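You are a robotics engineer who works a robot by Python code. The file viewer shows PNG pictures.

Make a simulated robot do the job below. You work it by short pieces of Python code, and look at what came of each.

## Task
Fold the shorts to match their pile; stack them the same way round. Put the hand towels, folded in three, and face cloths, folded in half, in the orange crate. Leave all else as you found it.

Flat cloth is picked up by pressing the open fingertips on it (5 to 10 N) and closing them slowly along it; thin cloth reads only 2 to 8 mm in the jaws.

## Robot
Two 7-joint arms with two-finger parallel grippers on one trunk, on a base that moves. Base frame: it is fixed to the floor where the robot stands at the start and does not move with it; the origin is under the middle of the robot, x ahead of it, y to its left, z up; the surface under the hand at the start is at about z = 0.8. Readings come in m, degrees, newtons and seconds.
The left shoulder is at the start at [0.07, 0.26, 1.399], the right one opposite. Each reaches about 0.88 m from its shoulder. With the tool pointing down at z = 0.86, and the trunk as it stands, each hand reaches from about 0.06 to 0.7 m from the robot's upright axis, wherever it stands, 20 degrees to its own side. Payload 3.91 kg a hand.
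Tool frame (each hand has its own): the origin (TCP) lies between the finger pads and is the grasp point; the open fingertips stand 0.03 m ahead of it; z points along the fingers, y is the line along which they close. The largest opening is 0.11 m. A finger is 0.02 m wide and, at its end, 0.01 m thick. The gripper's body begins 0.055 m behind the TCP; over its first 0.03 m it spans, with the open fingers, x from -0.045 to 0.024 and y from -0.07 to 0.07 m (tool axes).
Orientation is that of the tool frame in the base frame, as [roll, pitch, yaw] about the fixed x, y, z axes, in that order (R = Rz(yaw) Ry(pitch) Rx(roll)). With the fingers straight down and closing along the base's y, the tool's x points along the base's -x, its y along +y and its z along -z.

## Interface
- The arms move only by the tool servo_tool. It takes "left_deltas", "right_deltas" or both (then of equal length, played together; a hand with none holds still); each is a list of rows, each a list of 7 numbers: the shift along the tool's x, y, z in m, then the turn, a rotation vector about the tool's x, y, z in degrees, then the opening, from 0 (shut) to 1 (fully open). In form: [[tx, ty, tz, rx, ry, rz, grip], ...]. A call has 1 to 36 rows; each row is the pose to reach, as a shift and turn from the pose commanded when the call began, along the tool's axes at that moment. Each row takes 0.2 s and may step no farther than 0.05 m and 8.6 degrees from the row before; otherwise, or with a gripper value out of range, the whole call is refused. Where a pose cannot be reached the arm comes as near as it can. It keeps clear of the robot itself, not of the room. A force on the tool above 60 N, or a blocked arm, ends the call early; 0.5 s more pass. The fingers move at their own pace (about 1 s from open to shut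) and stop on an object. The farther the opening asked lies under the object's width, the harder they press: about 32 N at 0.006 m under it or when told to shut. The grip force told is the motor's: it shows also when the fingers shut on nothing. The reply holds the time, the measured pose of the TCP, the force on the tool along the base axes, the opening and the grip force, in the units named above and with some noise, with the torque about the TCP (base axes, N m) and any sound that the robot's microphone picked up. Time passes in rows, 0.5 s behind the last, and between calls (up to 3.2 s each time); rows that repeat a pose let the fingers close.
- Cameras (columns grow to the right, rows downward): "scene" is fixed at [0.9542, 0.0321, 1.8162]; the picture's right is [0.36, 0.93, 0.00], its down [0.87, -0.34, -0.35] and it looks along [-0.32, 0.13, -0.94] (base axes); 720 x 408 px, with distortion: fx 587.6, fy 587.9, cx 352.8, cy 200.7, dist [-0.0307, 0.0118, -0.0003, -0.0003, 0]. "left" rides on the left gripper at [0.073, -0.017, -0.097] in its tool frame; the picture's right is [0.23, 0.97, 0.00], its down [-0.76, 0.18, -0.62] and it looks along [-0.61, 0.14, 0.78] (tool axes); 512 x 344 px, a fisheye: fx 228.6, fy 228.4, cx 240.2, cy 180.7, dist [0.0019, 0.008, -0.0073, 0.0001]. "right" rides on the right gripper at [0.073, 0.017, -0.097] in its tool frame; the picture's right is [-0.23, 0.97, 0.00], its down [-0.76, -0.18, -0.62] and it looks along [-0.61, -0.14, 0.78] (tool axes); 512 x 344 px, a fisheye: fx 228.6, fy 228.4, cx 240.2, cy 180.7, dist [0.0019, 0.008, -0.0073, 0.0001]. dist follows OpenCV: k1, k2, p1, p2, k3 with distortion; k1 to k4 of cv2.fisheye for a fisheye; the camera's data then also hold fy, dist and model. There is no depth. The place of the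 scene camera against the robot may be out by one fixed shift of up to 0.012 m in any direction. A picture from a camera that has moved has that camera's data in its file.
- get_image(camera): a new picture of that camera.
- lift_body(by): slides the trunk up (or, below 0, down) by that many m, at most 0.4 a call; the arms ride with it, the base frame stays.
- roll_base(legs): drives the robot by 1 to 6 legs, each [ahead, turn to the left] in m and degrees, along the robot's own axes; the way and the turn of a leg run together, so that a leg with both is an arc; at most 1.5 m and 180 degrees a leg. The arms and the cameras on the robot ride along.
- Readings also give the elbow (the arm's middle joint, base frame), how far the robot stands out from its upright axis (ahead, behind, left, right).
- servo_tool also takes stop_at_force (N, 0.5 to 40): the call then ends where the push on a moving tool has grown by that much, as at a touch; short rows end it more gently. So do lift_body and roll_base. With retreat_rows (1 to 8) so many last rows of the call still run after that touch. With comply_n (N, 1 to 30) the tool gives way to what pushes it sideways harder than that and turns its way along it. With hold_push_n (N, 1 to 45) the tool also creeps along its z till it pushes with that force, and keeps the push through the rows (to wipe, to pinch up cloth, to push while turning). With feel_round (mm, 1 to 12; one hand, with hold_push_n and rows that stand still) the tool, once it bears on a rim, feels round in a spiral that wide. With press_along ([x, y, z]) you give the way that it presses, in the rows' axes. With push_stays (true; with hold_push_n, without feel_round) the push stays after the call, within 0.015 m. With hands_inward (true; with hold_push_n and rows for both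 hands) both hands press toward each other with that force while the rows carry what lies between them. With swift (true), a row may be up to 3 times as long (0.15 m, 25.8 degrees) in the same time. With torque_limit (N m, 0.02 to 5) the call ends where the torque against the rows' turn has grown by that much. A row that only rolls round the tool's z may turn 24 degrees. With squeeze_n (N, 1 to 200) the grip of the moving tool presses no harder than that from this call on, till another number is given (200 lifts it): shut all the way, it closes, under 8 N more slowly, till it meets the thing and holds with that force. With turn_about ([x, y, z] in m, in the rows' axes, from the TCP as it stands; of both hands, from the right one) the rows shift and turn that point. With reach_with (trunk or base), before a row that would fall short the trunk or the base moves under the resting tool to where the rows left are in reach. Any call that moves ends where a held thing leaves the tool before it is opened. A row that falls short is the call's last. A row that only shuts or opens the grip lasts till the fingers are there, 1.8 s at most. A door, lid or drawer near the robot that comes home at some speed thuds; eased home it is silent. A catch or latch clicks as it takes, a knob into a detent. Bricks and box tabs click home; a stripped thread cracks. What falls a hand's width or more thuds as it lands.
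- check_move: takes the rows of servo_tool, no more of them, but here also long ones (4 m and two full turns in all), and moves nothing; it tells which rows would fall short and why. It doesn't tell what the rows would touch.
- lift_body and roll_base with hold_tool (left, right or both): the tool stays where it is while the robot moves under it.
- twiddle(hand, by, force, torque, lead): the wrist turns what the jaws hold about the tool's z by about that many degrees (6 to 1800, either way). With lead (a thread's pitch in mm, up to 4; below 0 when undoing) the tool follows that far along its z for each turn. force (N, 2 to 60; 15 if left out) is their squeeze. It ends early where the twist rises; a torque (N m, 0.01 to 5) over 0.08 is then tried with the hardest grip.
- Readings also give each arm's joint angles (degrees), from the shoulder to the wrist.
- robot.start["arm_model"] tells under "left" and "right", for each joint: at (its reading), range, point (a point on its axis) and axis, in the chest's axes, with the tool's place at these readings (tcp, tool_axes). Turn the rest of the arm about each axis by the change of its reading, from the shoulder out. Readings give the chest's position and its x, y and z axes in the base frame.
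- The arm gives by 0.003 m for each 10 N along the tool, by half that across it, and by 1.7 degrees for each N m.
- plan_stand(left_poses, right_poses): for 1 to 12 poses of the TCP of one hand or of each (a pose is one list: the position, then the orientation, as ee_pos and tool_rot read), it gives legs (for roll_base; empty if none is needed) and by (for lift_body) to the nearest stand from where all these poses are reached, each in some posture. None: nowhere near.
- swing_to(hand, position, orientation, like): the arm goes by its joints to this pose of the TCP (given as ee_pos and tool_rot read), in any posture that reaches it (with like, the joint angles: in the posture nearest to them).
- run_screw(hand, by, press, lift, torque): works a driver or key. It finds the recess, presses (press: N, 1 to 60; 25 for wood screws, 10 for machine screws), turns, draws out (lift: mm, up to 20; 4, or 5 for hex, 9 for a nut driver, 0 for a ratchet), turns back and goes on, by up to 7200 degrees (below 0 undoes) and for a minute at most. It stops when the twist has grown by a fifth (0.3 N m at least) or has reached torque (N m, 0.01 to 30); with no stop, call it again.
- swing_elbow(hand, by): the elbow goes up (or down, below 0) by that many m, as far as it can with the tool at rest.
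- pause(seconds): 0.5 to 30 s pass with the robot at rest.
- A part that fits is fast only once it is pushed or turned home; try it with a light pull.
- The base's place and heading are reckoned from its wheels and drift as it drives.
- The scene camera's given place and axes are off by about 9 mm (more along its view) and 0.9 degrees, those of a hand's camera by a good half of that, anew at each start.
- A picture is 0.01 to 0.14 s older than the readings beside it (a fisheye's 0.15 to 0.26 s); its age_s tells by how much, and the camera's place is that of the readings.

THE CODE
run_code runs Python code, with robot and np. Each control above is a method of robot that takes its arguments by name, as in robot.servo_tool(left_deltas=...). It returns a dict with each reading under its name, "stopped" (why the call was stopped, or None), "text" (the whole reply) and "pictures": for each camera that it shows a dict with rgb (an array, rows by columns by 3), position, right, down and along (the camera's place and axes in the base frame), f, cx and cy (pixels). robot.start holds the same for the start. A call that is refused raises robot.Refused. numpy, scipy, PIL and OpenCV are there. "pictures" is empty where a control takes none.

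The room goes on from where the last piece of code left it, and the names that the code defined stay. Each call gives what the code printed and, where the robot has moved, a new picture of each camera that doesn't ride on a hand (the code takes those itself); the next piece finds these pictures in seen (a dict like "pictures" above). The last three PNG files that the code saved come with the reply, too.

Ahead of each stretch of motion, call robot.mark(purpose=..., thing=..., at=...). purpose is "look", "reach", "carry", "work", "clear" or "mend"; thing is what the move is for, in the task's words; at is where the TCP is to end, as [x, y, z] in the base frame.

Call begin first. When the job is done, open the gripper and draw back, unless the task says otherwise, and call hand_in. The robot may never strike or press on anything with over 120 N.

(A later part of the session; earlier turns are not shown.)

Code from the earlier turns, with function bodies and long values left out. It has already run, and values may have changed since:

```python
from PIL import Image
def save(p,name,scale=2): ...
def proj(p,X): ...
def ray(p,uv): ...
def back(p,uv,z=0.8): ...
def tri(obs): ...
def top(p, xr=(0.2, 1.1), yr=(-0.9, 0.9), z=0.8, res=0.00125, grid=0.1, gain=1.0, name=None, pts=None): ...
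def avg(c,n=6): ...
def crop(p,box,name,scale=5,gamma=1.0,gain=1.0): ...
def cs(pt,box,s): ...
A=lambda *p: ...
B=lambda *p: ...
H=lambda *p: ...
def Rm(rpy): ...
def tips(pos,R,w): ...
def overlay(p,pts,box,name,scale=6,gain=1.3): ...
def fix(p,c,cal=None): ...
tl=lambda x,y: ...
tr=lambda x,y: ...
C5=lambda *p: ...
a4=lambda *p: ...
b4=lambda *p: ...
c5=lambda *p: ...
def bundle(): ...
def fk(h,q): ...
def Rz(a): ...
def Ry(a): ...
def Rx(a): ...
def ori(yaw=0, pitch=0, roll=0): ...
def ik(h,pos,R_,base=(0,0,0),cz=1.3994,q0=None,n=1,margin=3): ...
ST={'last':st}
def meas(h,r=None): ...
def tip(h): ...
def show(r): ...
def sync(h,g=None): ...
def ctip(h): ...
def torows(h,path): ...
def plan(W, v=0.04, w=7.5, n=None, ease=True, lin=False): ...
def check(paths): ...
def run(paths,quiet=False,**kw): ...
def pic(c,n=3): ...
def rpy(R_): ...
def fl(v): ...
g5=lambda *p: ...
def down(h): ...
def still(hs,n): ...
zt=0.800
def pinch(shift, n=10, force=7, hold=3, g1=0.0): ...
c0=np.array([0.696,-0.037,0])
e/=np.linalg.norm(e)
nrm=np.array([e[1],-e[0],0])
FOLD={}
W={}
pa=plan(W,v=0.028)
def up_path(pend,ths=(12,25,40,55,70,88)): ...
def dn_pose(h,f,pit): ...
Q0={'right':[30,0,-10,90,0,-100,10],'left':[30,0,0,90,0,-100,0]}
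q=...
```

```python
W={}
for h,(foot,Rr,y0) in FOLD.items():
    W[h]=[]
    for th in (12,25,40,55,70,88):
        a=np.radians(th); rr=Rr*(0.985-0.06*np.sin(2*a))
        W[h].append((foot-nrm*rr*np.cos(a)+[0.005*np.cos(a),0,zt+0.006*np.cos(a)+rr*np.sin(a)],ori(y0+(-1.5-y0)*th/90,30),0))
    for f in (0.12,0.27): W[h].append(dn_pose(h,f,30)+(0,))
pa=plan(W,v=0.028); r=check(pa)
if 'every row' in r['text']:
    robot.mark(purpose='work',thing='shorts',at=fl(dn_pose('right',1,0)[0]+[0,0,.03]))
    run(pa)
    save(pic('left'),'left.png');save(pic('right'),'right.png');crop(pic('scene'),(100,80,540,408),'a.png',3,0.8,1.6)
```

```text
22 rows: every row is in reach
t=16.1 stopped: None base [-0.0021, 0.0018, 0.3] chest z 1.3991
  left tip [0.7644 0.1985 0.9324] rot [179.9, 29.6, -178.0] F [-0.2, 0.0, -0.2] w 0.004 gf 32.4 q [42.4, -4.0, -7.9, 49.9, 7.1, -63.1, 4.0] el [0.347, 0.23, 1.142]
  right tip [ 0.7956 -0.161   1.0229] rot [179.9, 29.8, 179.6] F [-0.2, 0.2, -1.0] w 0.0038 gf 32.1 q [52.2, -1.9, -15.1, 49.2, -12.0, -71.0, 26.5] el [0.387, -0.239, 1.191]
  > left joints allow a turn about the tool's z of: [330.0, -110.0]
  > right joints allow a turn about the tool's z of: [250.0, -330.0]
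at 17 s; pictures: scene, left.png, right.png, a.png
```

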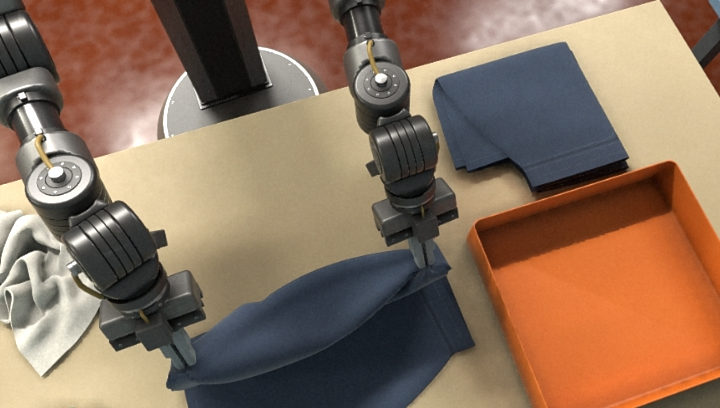

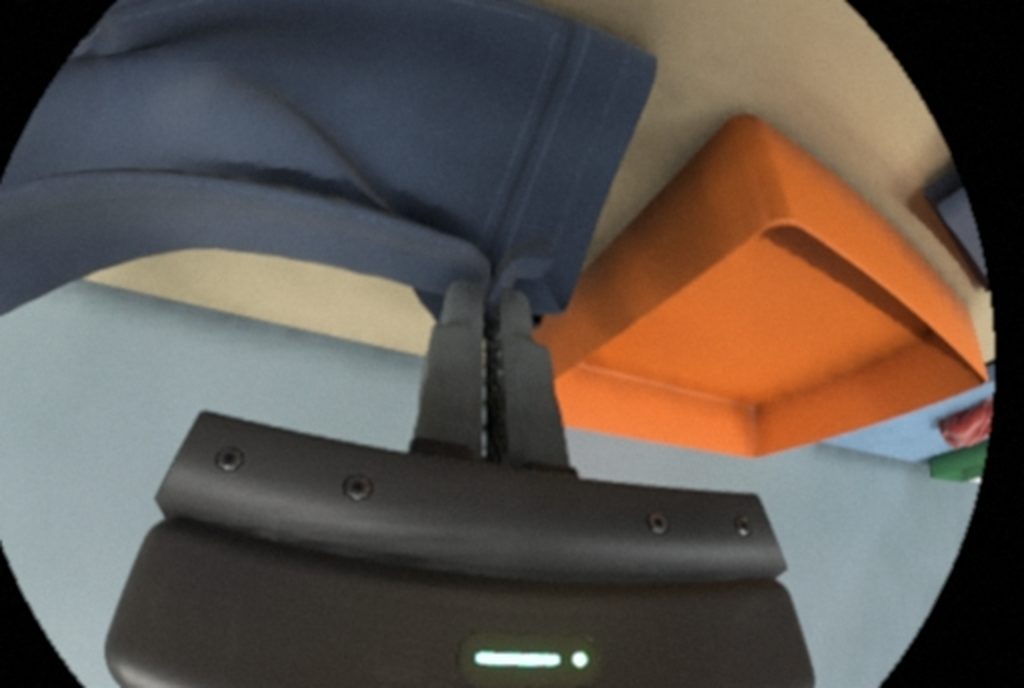

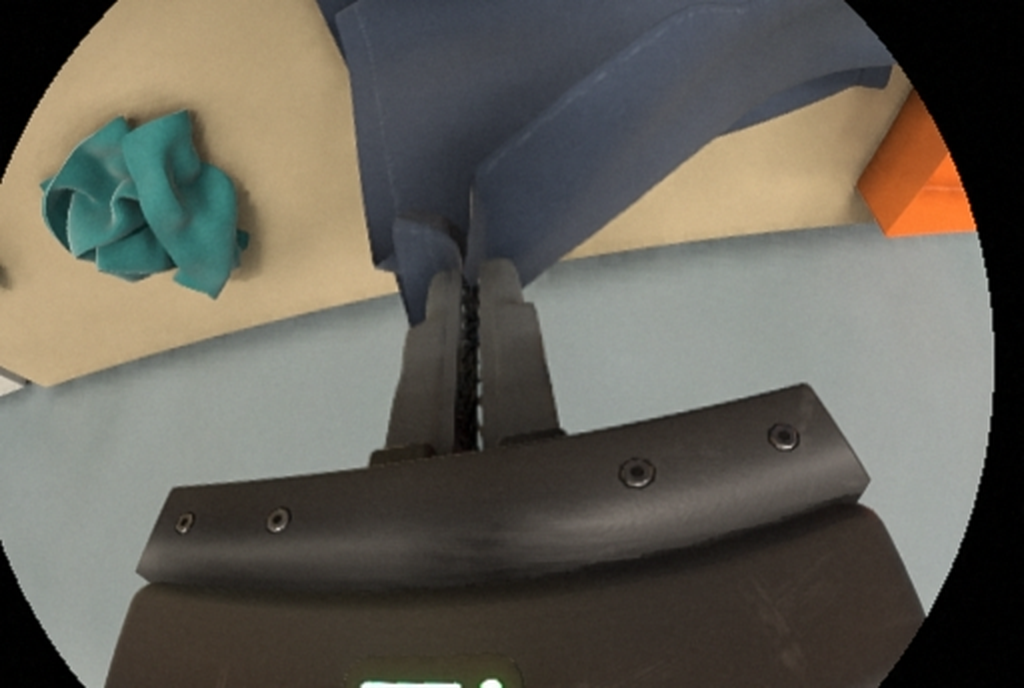

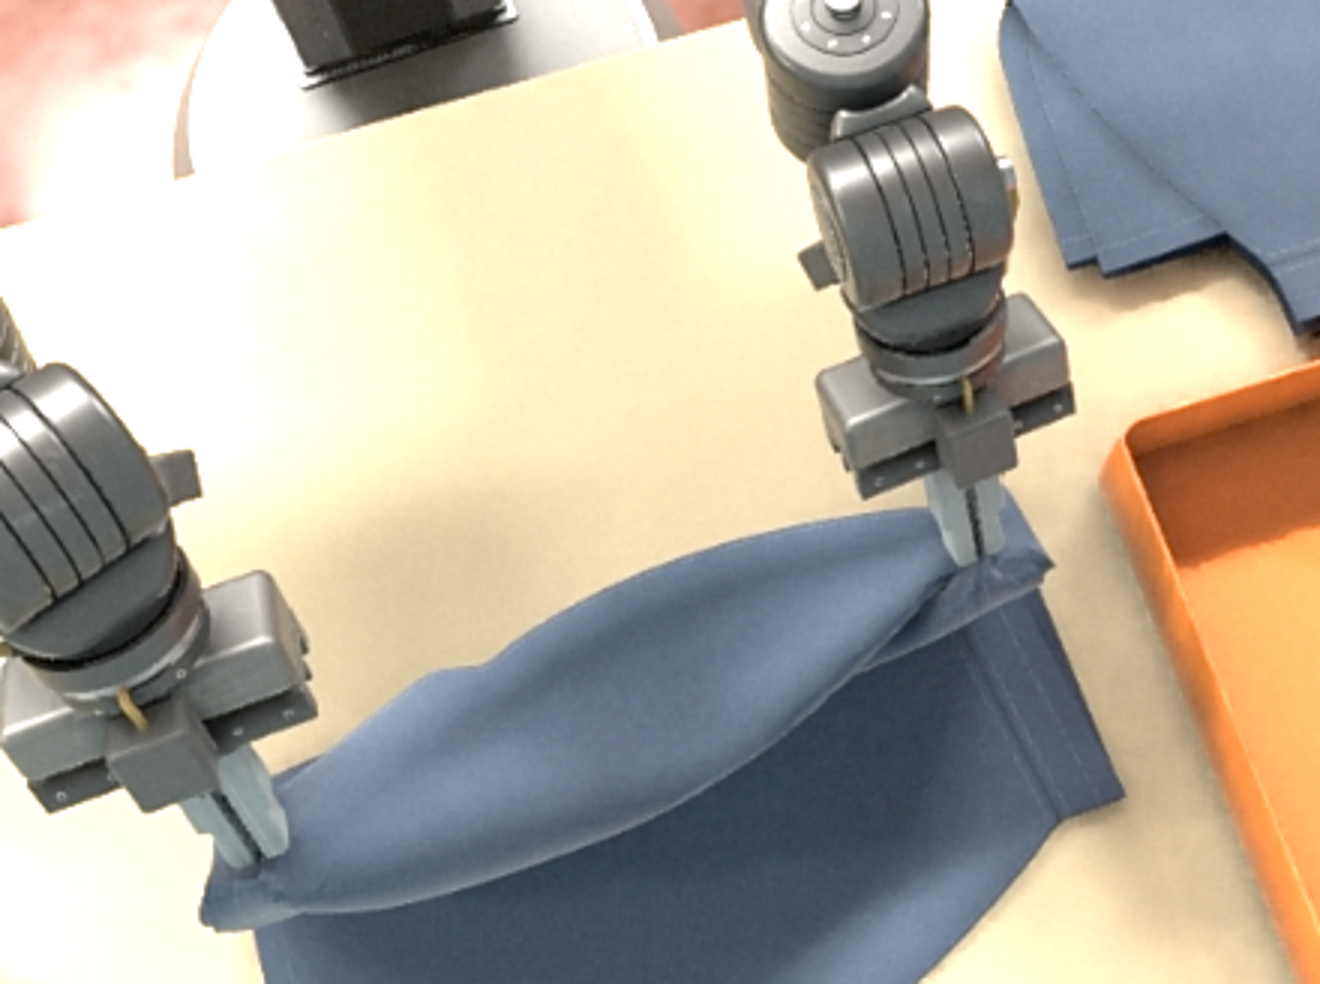

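```python
TEAL1=pic('right',5)
r=robot.roll_base(legs=[[0.335,0]],hold_tool='both'); show(r); sync('left');sync('right')
save(pic('left'),'left.png');save(pic('right'),'right.png')
```

```text
t=24.1 stopped: None base [0.326, -0.0005, -0.7] chest z 1.3992
  left tip [0.7558 0.1936 0.9329] rot [179.8, 29.7, -178.4] F [-0.3, -0.5, -0.3] w 0.004 gf 32.0 q [6.4, 29.5, -48.4, 124.9, 20.4, -88.8, 36.1] el [0.456, 0.423, 1.063]
  right tip [ 0.7839 -0.1672  1.0229] rot [179.9, 29.8, 179.1] F [-0.3, 0.0, -1.0] w 0.0038 gf 31.8 q [4.6, 1.4, -16.0, 130.3, -20.1, -106.6, 34.7] el [0.453, -0.264, 1.024]
at 24 s; pictures: scene, left.png, right.png
```

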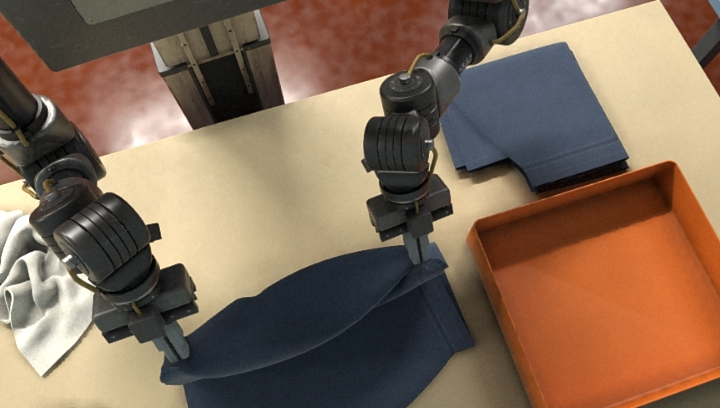

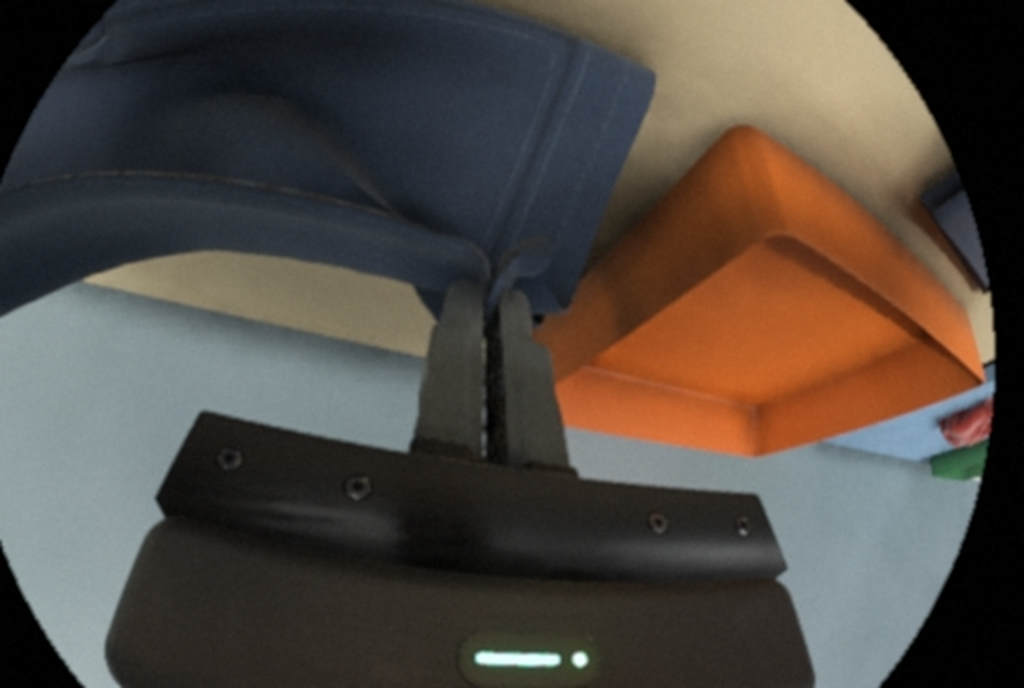

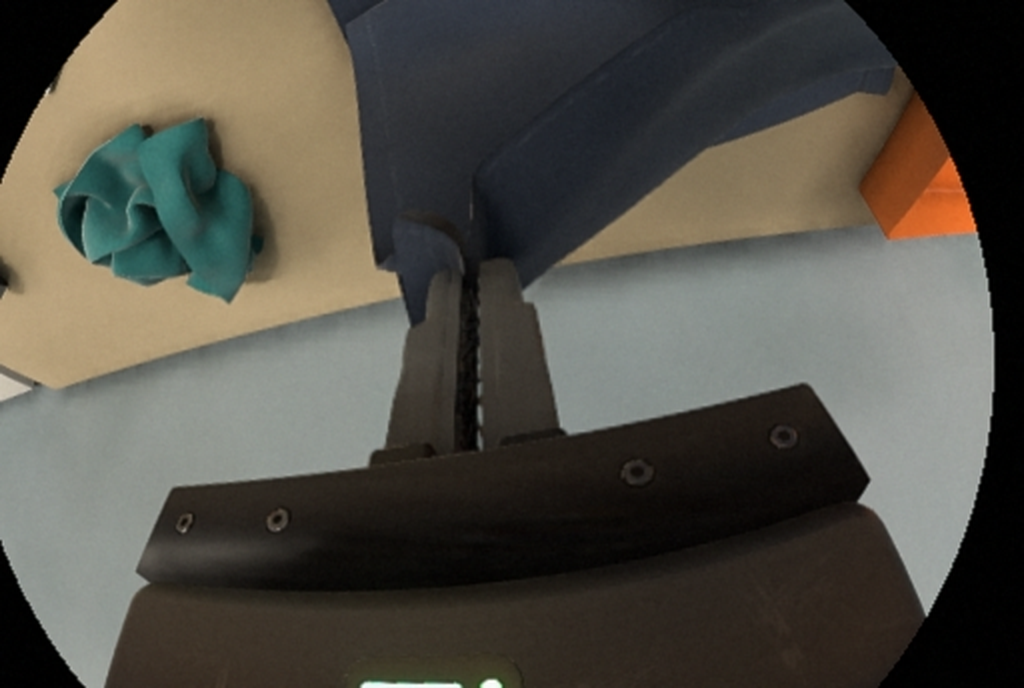

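```python
def tipsview(name,s=None,half=40,scale=8):
    s=s or pic('scene'); ims=[]
    for h in('right','left'):
        p,R_=meas(h); T=tips(p,R_,ST['last'][h+'_grip_width']); c=proj(s,T).mean(0)
        u=int(np.clip(c[0],half,720-half)); v=int(np.clip(c[1],half,408-half))
        ims.append(overlay(s,T,(u-half,v-half,u+half,v+half),None,scale,1.8))
    Image.fromarray(np.hstack(ims)).save(name)
tipsview('a.png')
def dn(pits):
    return plan({h:[dn_pose(h,f,p)+(0,) for f,p in zip((0.4,0.55,0.7,0.85,0.93),pits)] for h in FOLD},v=0.025)
for pits in((26,18,10,3,0),(26,18,8,-2,-5)): check(dn(pits))
for cz in (1.33,1.3,1.26,1.22):
  for f,pit in((0.85,0),(0.93,-5),(0.93,-10),(0.93,-15),(1,-10)):
    o=[]
    for h in('right','left'):
        t_,R_=dn_pose(h,f,pit); e_,q=ik(h,t_-R_[:,2]*.03,R_,(0.326,0,-.7),cz,q0=Q0[h],margin=2); o+=[t_.round(3),e_,q[[3,5]]]
    print(cz,'  ',f,pit,*o)
```

```text
13 rows: every row is in reach
13 rows: every row is in reach
1.33    0.85 0 [ 0.95  -0.166  0.872] 0.0 [  66. -103.] [0.857 0.197 0.847] 0.0 [  90. -111.]
1.33    0.93 -5 [ 0.969 -0.166  0.842] 0.0 [ 45. -95.] [0.869 0.196 0.83 ] 0.0 [  80. -110.]
1.33    0.93 -10 [ 0.969 -0.166  0.842] 0.0 [ 32. -94.] [0.869 0.196 0.83 ] 0.0 [  75. -112.]
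1.33    0.93 -15 [ 0.969 -0.166  0.842] 5.8 [ 10. -87.] [0.869 0.196 0.83 ] 5.6 [  68. -113.]
1.33    1 -10 [ 0.984 -0.167  0.812] 11.5 [ 10. -79.] [0.878 0.196 0.812] 0.0 [  70. -108.]
1.3    0.85 0 [ 0.95  -0.166  0.872] 0.0 [  69. -108.] [0.857 0.197 0.847] 11.9 [  93. -113.]
1.3    0.93 -5 [ 0.969 -0.166  0.842] 0.0 [  51. -101.] [0.869 0.196 0.83 ] 7.7 [  84. -113.]
1.3    0.93 -10 [ 0.969 -0.166  0.842] 0.0 [  40. -101.] [0.869 0.196 0.83 ] 19.1 [  77. -113.]
1.3    0.93 -15 [ 0.969 -0.166  0.842] 0.0 [ 23. -97.] [0.869 0.196 0.83 ] 28.1 [  68. -113.]
1.3    1 -10 [ 0.984 -0.167  0.812] 1.0 [ 10. -82.] [0.878 0.196 0.812] 1.7 [  74. -113.]
1.26    0.85 0 [ 0.95  -0.166  0.872] 5.3 [  73. -113.] [0.857 0.197 0.847] 40.1 [  95. -113.]
1.26    0.93 -5 [ 0.969 -0.166  0.842] 0.0 [  57. -108.] [0.869 0.196 0.83 ] 36.5 [  85. -113.]
1.26    0.93 -10 [ 0.969 -0.166  0.842] 0.0 [  48. -108.] [0.869 0.196 0.83 ] 48.2 [  78. -113.]
1.26    0.93 -15 [ 0.969 -0.166  0.842] 0.0 [  37. -107.] [0.869 0.196 0.83 ] 57.3 [  68. -113.]
1.26    1 -10 [ 0.984 -0.167  0.812] 0.0 [ 33. -98.] [0.878 0.196 0.812] 31.0 [  75. -113.]
1.22    0.85 0 [ 0.95  -0.166  0.872] 30.1 [  71. -113.] [0.857 0.197 0.847] 67.7 [  98. -113.]
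1.22    0.93 -5 [ 0.969 -0.166  0.842] 4.7 [  60. -113.] [0.869 0.196 0.83 ] 64.6 [  87. -113.]
1.22    0.93 -10 [ 0.969 -0.166  0.842] 6.9 [  51. -113.] [0.869 0.196 0.83 ] 76.6 [  79. -113.]
1.22    0.93 -15 [ 0.969 -0.166  0.842] 0.0 [  33. -113.] [0.869 0.196 0.83 ] 85.5 [  66. -113.]
1.22    1 -10 [ 0.984 -0.167  0.812] 0.0 [  42. -106.] [0.878 0.196 0.812] 59.5 [  76. -113.]
at 24 s; pictures: scene, a.png
```

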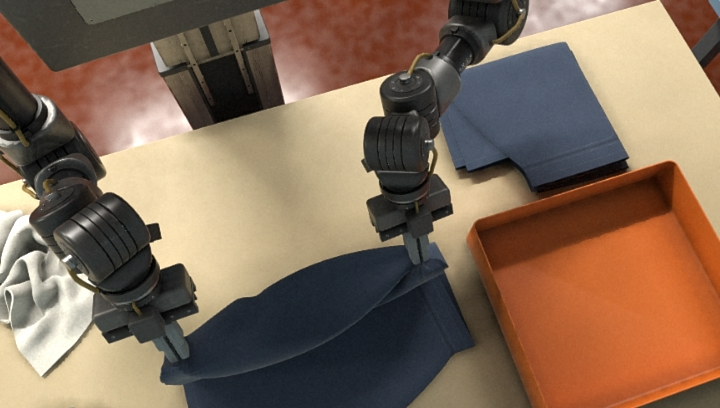

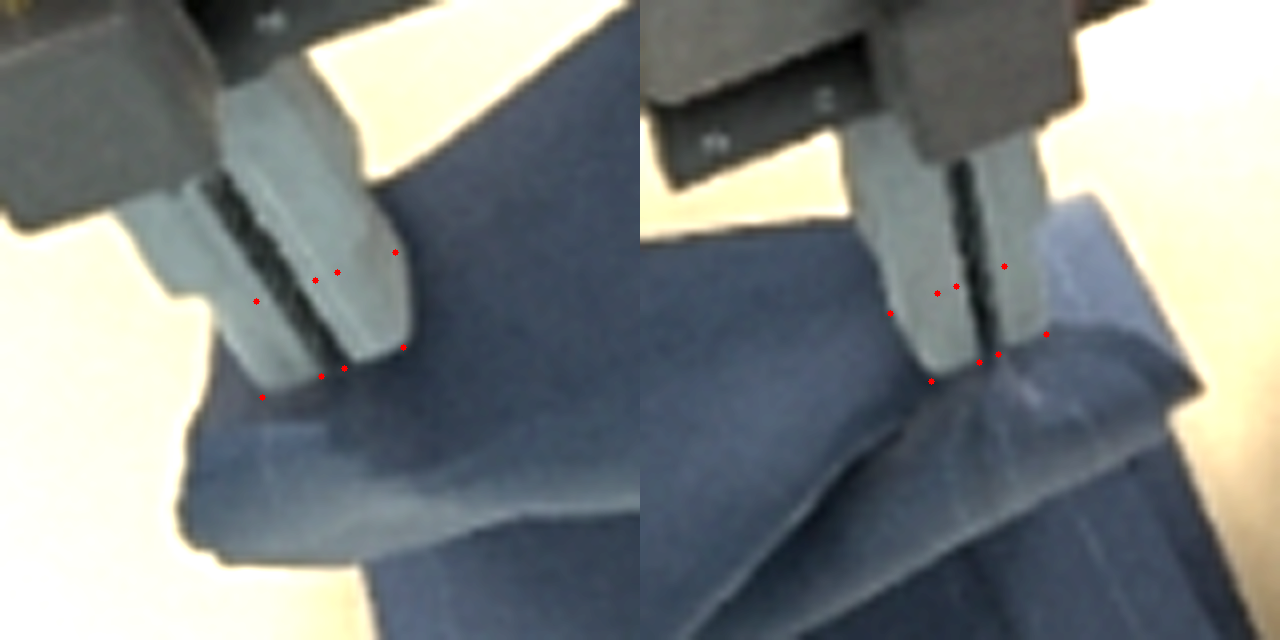

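```python
def dn2(f,pit,sh):
    o={}
    for h in FOLD:
        t_,R_=dn_pose(h,f,pit); o[h]=(t_-nrm*sh,R_,0)
    return o
ws=[dn2(0.4,24,0.008),dn2(0.55,14,0.014),dn2(0.7,3,0.018),dn2(0.84,-8,0.02)]
pa=plan({h:[w[h] for w in ws] for h in FOLD},v=0.02); r=check(pa)
if 'every row' in r['text']:
    run(pa)
    save(pic('left'),'left.png');save(pic('right'),'right.png');top(pic('scene'),z=0.805,name='t_scene.png',gain=2.0,xr=(0.5,1.1),yr=(-0.35,0.4),res=0.0006,grid=0.05);
```

```text
13 rows: every row is in reach
t=27.8 stopped: None base [0.3259, -0.0005, -0.7] chest z 1.3996
  left tip [0.8358 0.1968 0.8495] rot [-180.0, -7.9, -170.3] F [0.1, -0.1, -0.4] w 0.004 gf 32.6 q [20.4, -2.6, -7.7, 77.2, 10.1, -105.6, 8.4] el [0.557, 0.235, 1.056]
  right tip [ 0.9274 -0.1651  0.8757] rot [179.8, -7.9, -177.5] F [-0.7, 0.5, -0.2] w 0.0038 gf 32.2 q [39.2, -6.5, -4.2, 49.7, -12.5, -97.3, 17.1] el [0.654, -0.22, 1.128]
  > left joints allow a turn about the tool's z of: [0.0, -210.0]
  > right joints allow a turn about the tool's z of: [230.0, -240.0]
at 28 s; pictures: scene, left.png, right.png, t_scene.png
```

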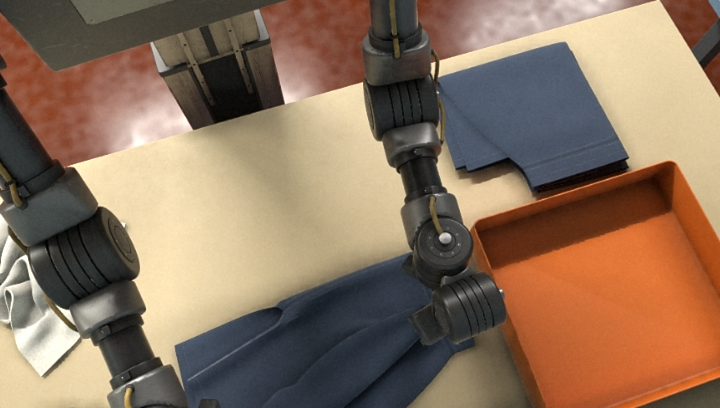

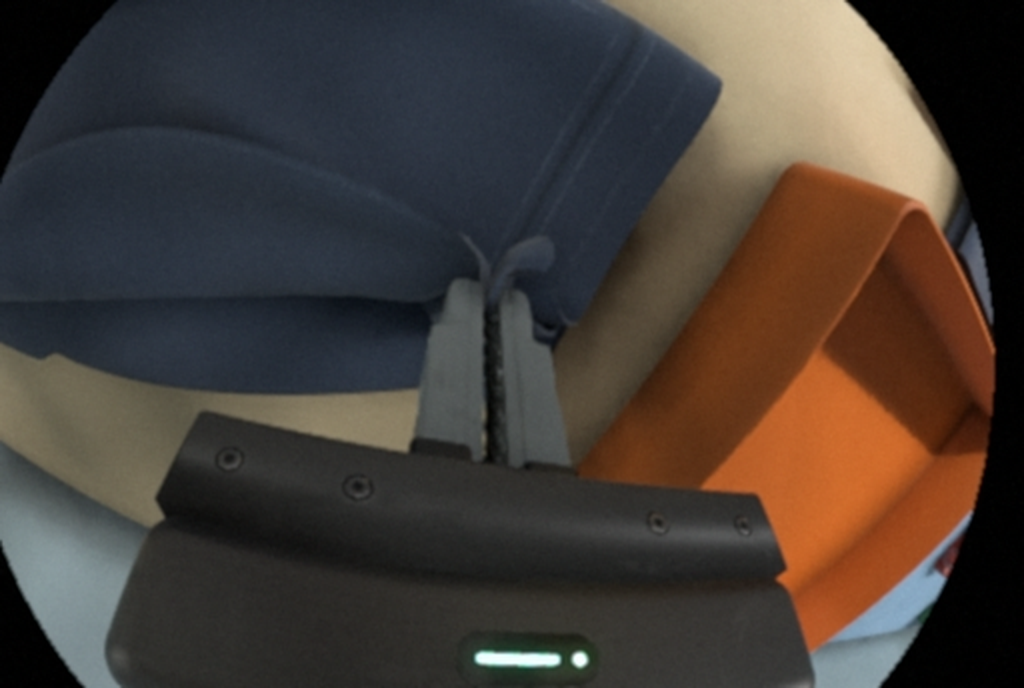

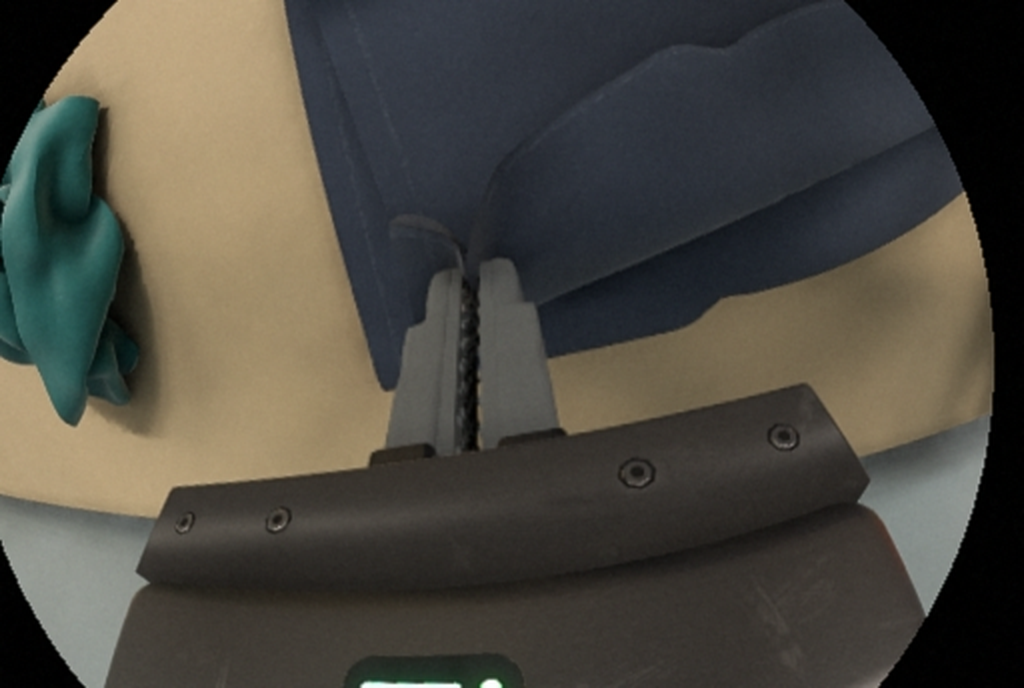

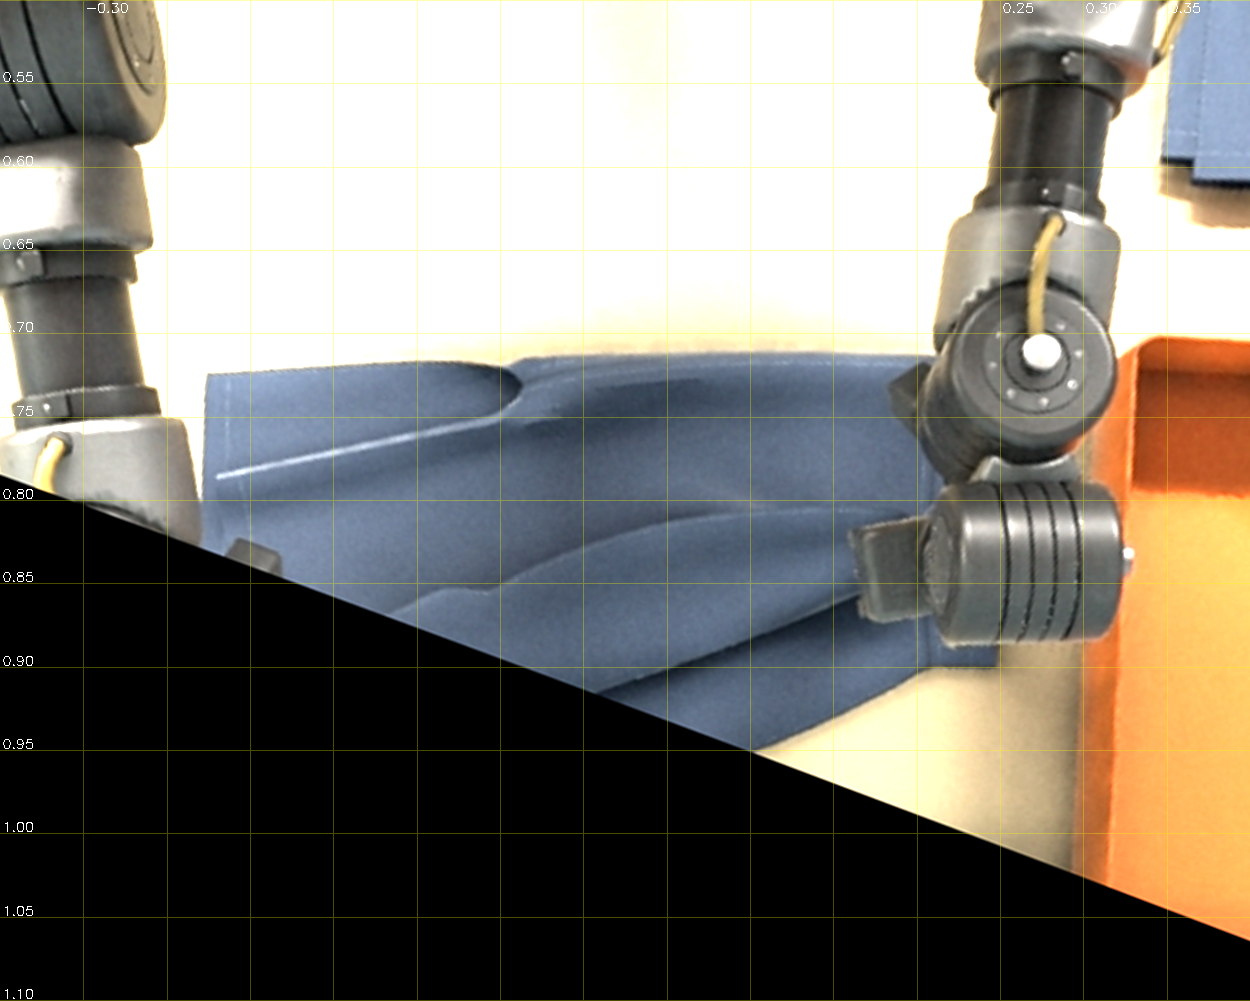

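```python
s=pic('scene',10); pr=pic('right',10); pl=pic('left',10)
crop(s,(160,240,440,408),'a.png',5,0.9,2.6)
crop(pr,(120,0,480,220),'b.png',4,0.9,2.8)
crop(pl,(0,0,380,220),'c.png',4,0.9,2.8)
```

```text
at 28 s; pictures: a.png, b.png, c.png
```

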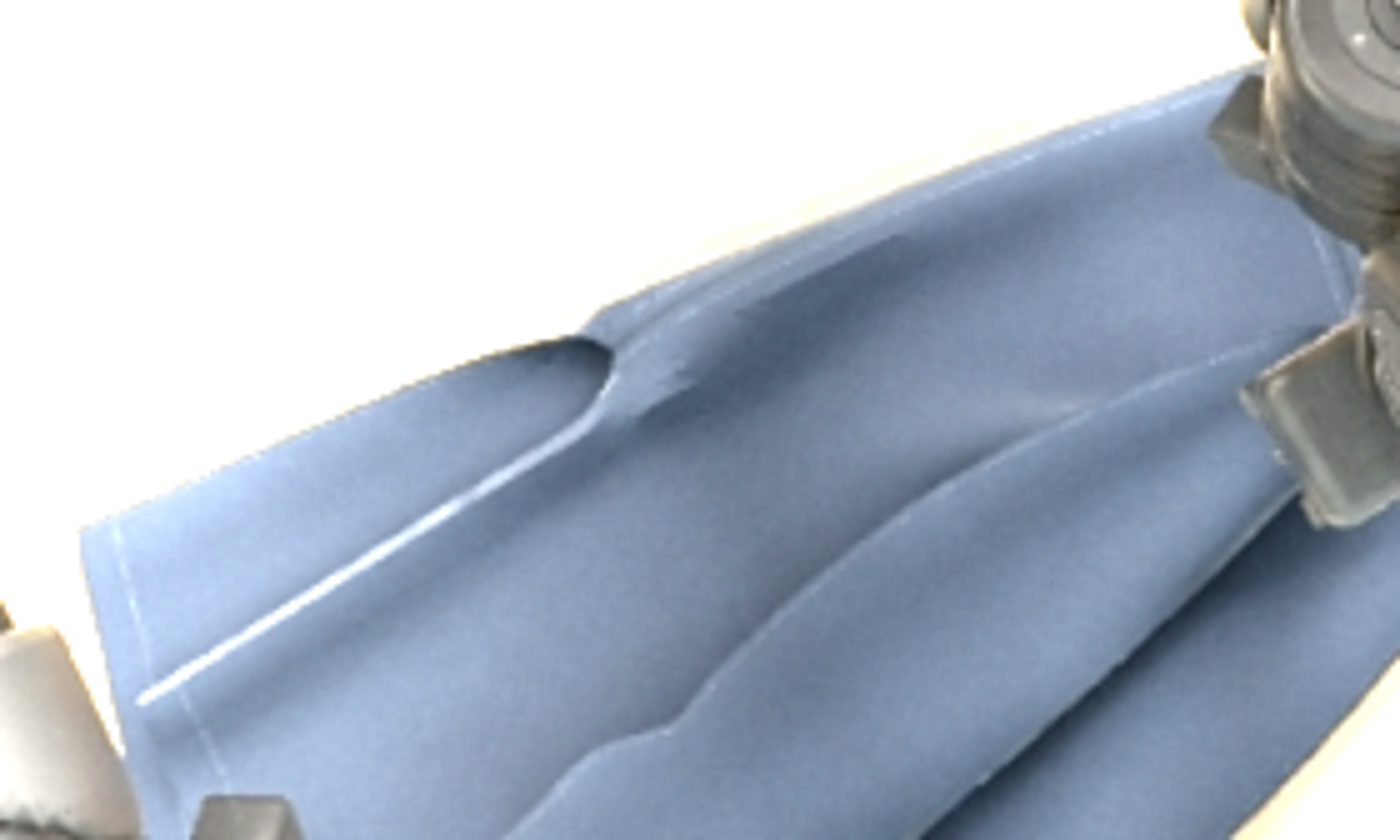

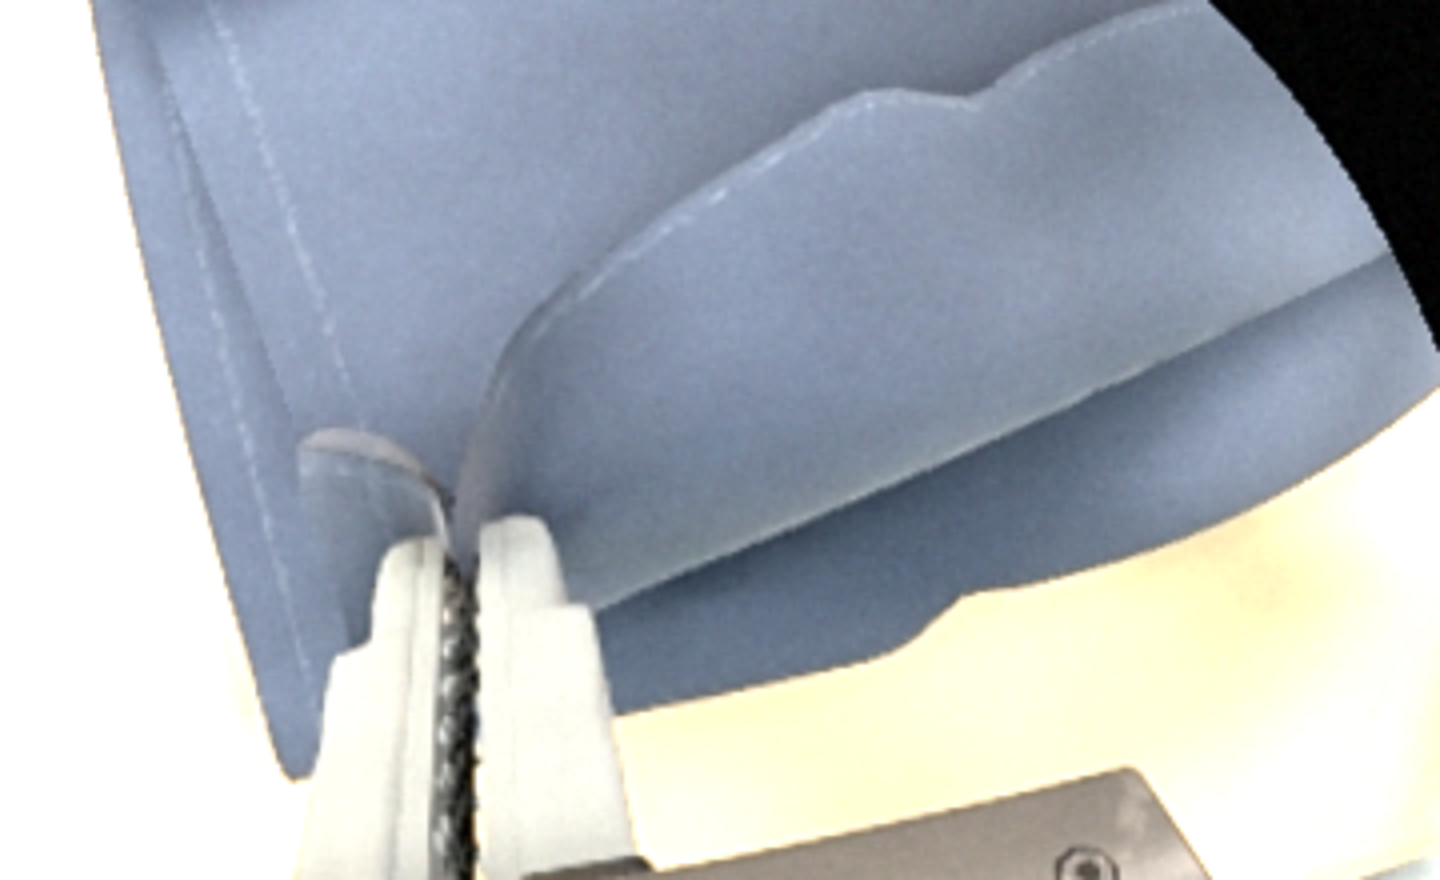

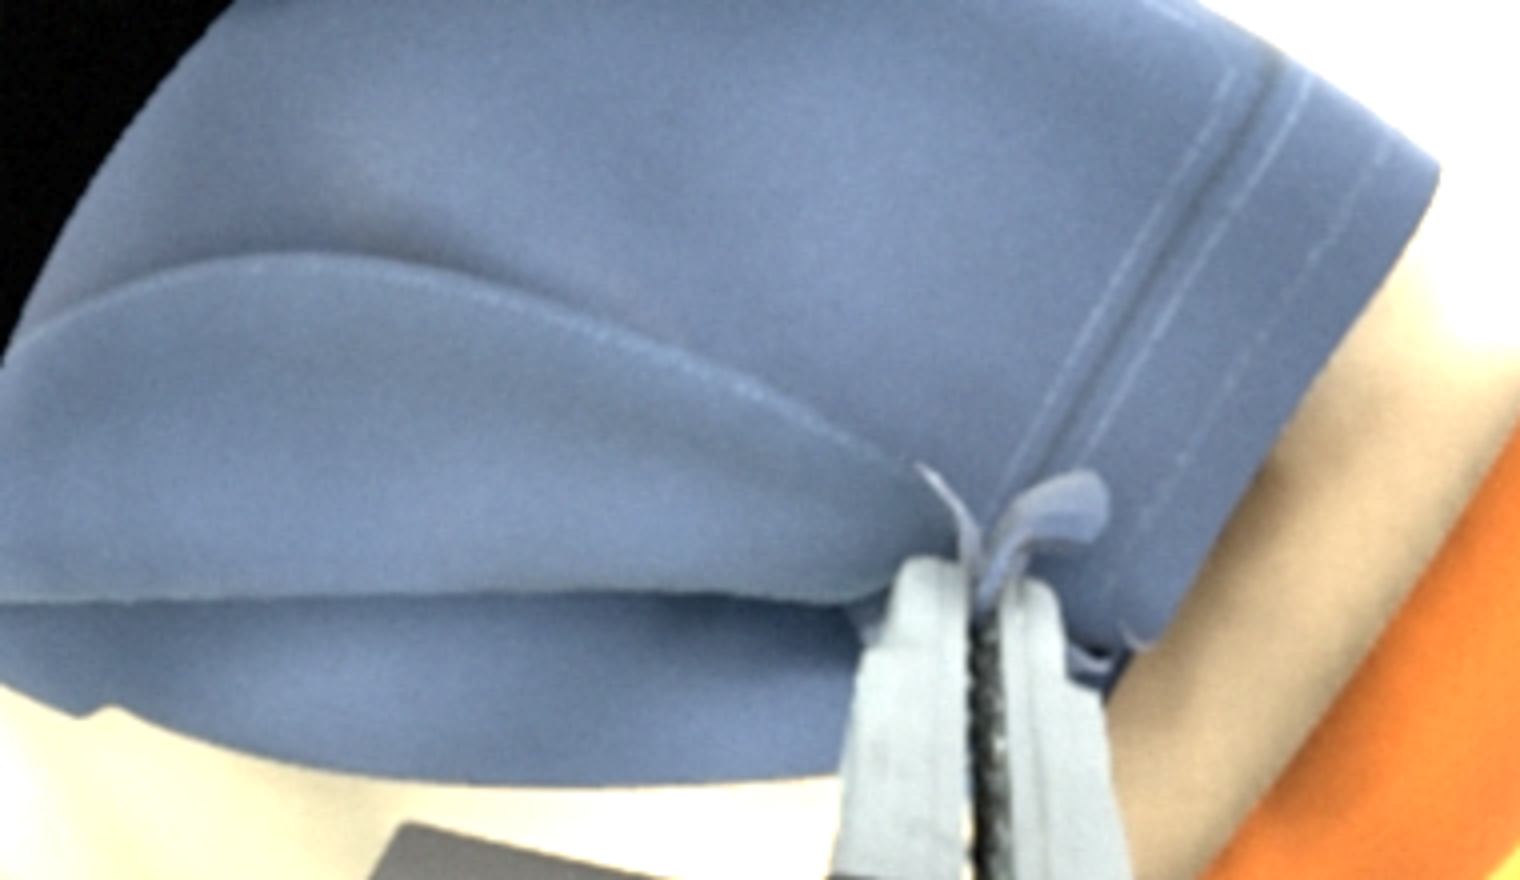

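```python
def P_(h,d,hh,pit):
    foot,Rr,y0=FOLD[h]; f=np.clip(d/Rr,0,1)
    return (foot+nrm*d+[0,0,zt+hh],ori(-1.5+(-1.5-y0)*f*0.7,pit),0)
def mend_up(pt):
    return {'right':[P_('right',0.13,0.19,pt*0.42),P_('right',0.03,0.252,pt*0.85),P_('right',-0.05,0.255,pt)],
            'left':[P_('left',0.075,0.115,pt*0.3),P_('left',0.018,0.148,pt*0.55),P_('left',-0.03,0.148,pt*0.65)]}
for pt in (45,55,60,65): print(pt,end=' '); check(plan(mend_up(pt),v=0.03))
```

```text
45 14 rows: right hand would fall short: row 11, 12, 13, 14 (row 11: joint 4 at its end (1 is at the shoulder); short by 0.018 m and 2.0 degrees; the last pose is in reach with the trunk moved by -0.45 m; with reach_with the robot looks for a place from which the rows are in reach)
55 14 rows: right hand would fall short: row 11, 12, 13, 14 (row 11: joint 4 at its end (1 is at the shoulder); short by 0.024 m and 3.0 degrees; no clear posture reaches the last pose from here; it does with the base -0.1 m ahead and 0.0 to the left; it does with the tool turned by [0.0, -15.0, 0.0] degrees about the base axes; with reach_with the robot looks for a place from which the rows are in reach)
60 14 rows: right hand would fall short: row 11, 12, 13, 14 (row 11: joint 4 at its end (1 is at the shoulder); short by 0.023 m and 3.0 degrees; no clear posture reaches the last pose from here; it does with the base -0.1 m ahead and 0.0 to the left; it does with the tool turned by [5.0, -11.0, 9.0] degrees about the base axes; with reach_with the robot looks for a place from which the rows are in reach)
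65 14 rows: right hand would fall short: row 11, 12, 13, 14 (row 11: joint 4, 6 at its end (1 is at the shoulder); short by 0.009 m and 1.0 degrees; no clear posture reaches the last pose from here; it does with the base -0.1 m ahead and 0.0 to the left; it does with the tool turned by [4.0, -11.0, 10.0] degrees about the base axes; with reach_with the robot looks for a place from which the rows are in reach)
at 28 s; pictures: scene
```

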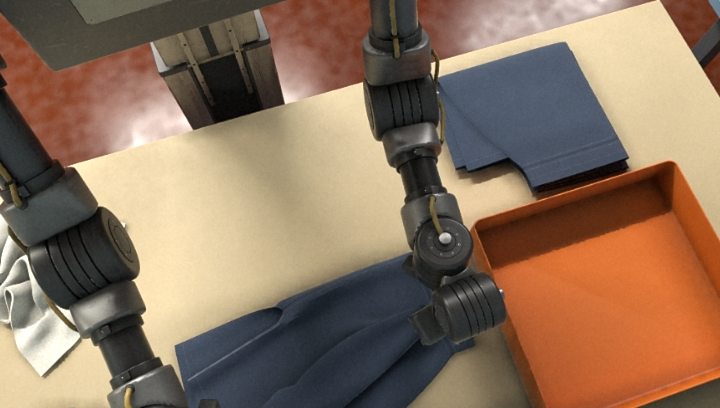

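```python
W={'right':[P_('right',0.15,0.17,16),P_('right',0.062,0.247,40)],'left':[P_('left',0.10,0.098,8),P_('left',0.062,0.135,22)]}
pa=plan(W,v=0.03); r=check(pa)
if 'every row' in r['text']:
    robot.mark(purpose='mend',thing='shorts',at=fl(P_('right',-0.05,0.277,40)[0]))
    run(pa,quiet=True)
    r=robot.roll_base(legs=[[-0.115,0]]); show(r); sync('left');sync('right')
    save(pic('left'),'left.png');crop(pic('right'),(0,0,512,260),'right.png',3,0.9,2.2);crop(pic('scene'),(100,140,500,408),'a.png',4,0.9,2.4)
```

```text
11 rows: every row is in reach
t=32.4 stopped: None base [0.2159, 0.0007, -0.6] chest z 1.3991
  left tip [0.6525 0.1983 0.9345] rot [-179.9, 21.9, -178.3] F [-0.1, -0.4, -0.5] w 0.004 gf 32.4 q [-1.5, 9.7, -19.3, 122.4, 0.9, -97.4, 22.7] el [0.304, 0.312, 1.024]
  right tip [ 0.6418 -0.1612  1.0461] rot [-179.9, 39.9, 179.2] F [0.0, 0.2, -1.2] w 0.0038 gf 32.1 q [2.7, 10.3, -24.1, 139.4, -31.5, -103.5, 56.3] el [0.324, -0.318, 1.026]
at 34 s; pictures: scene, left.png, right.png, a.png
```

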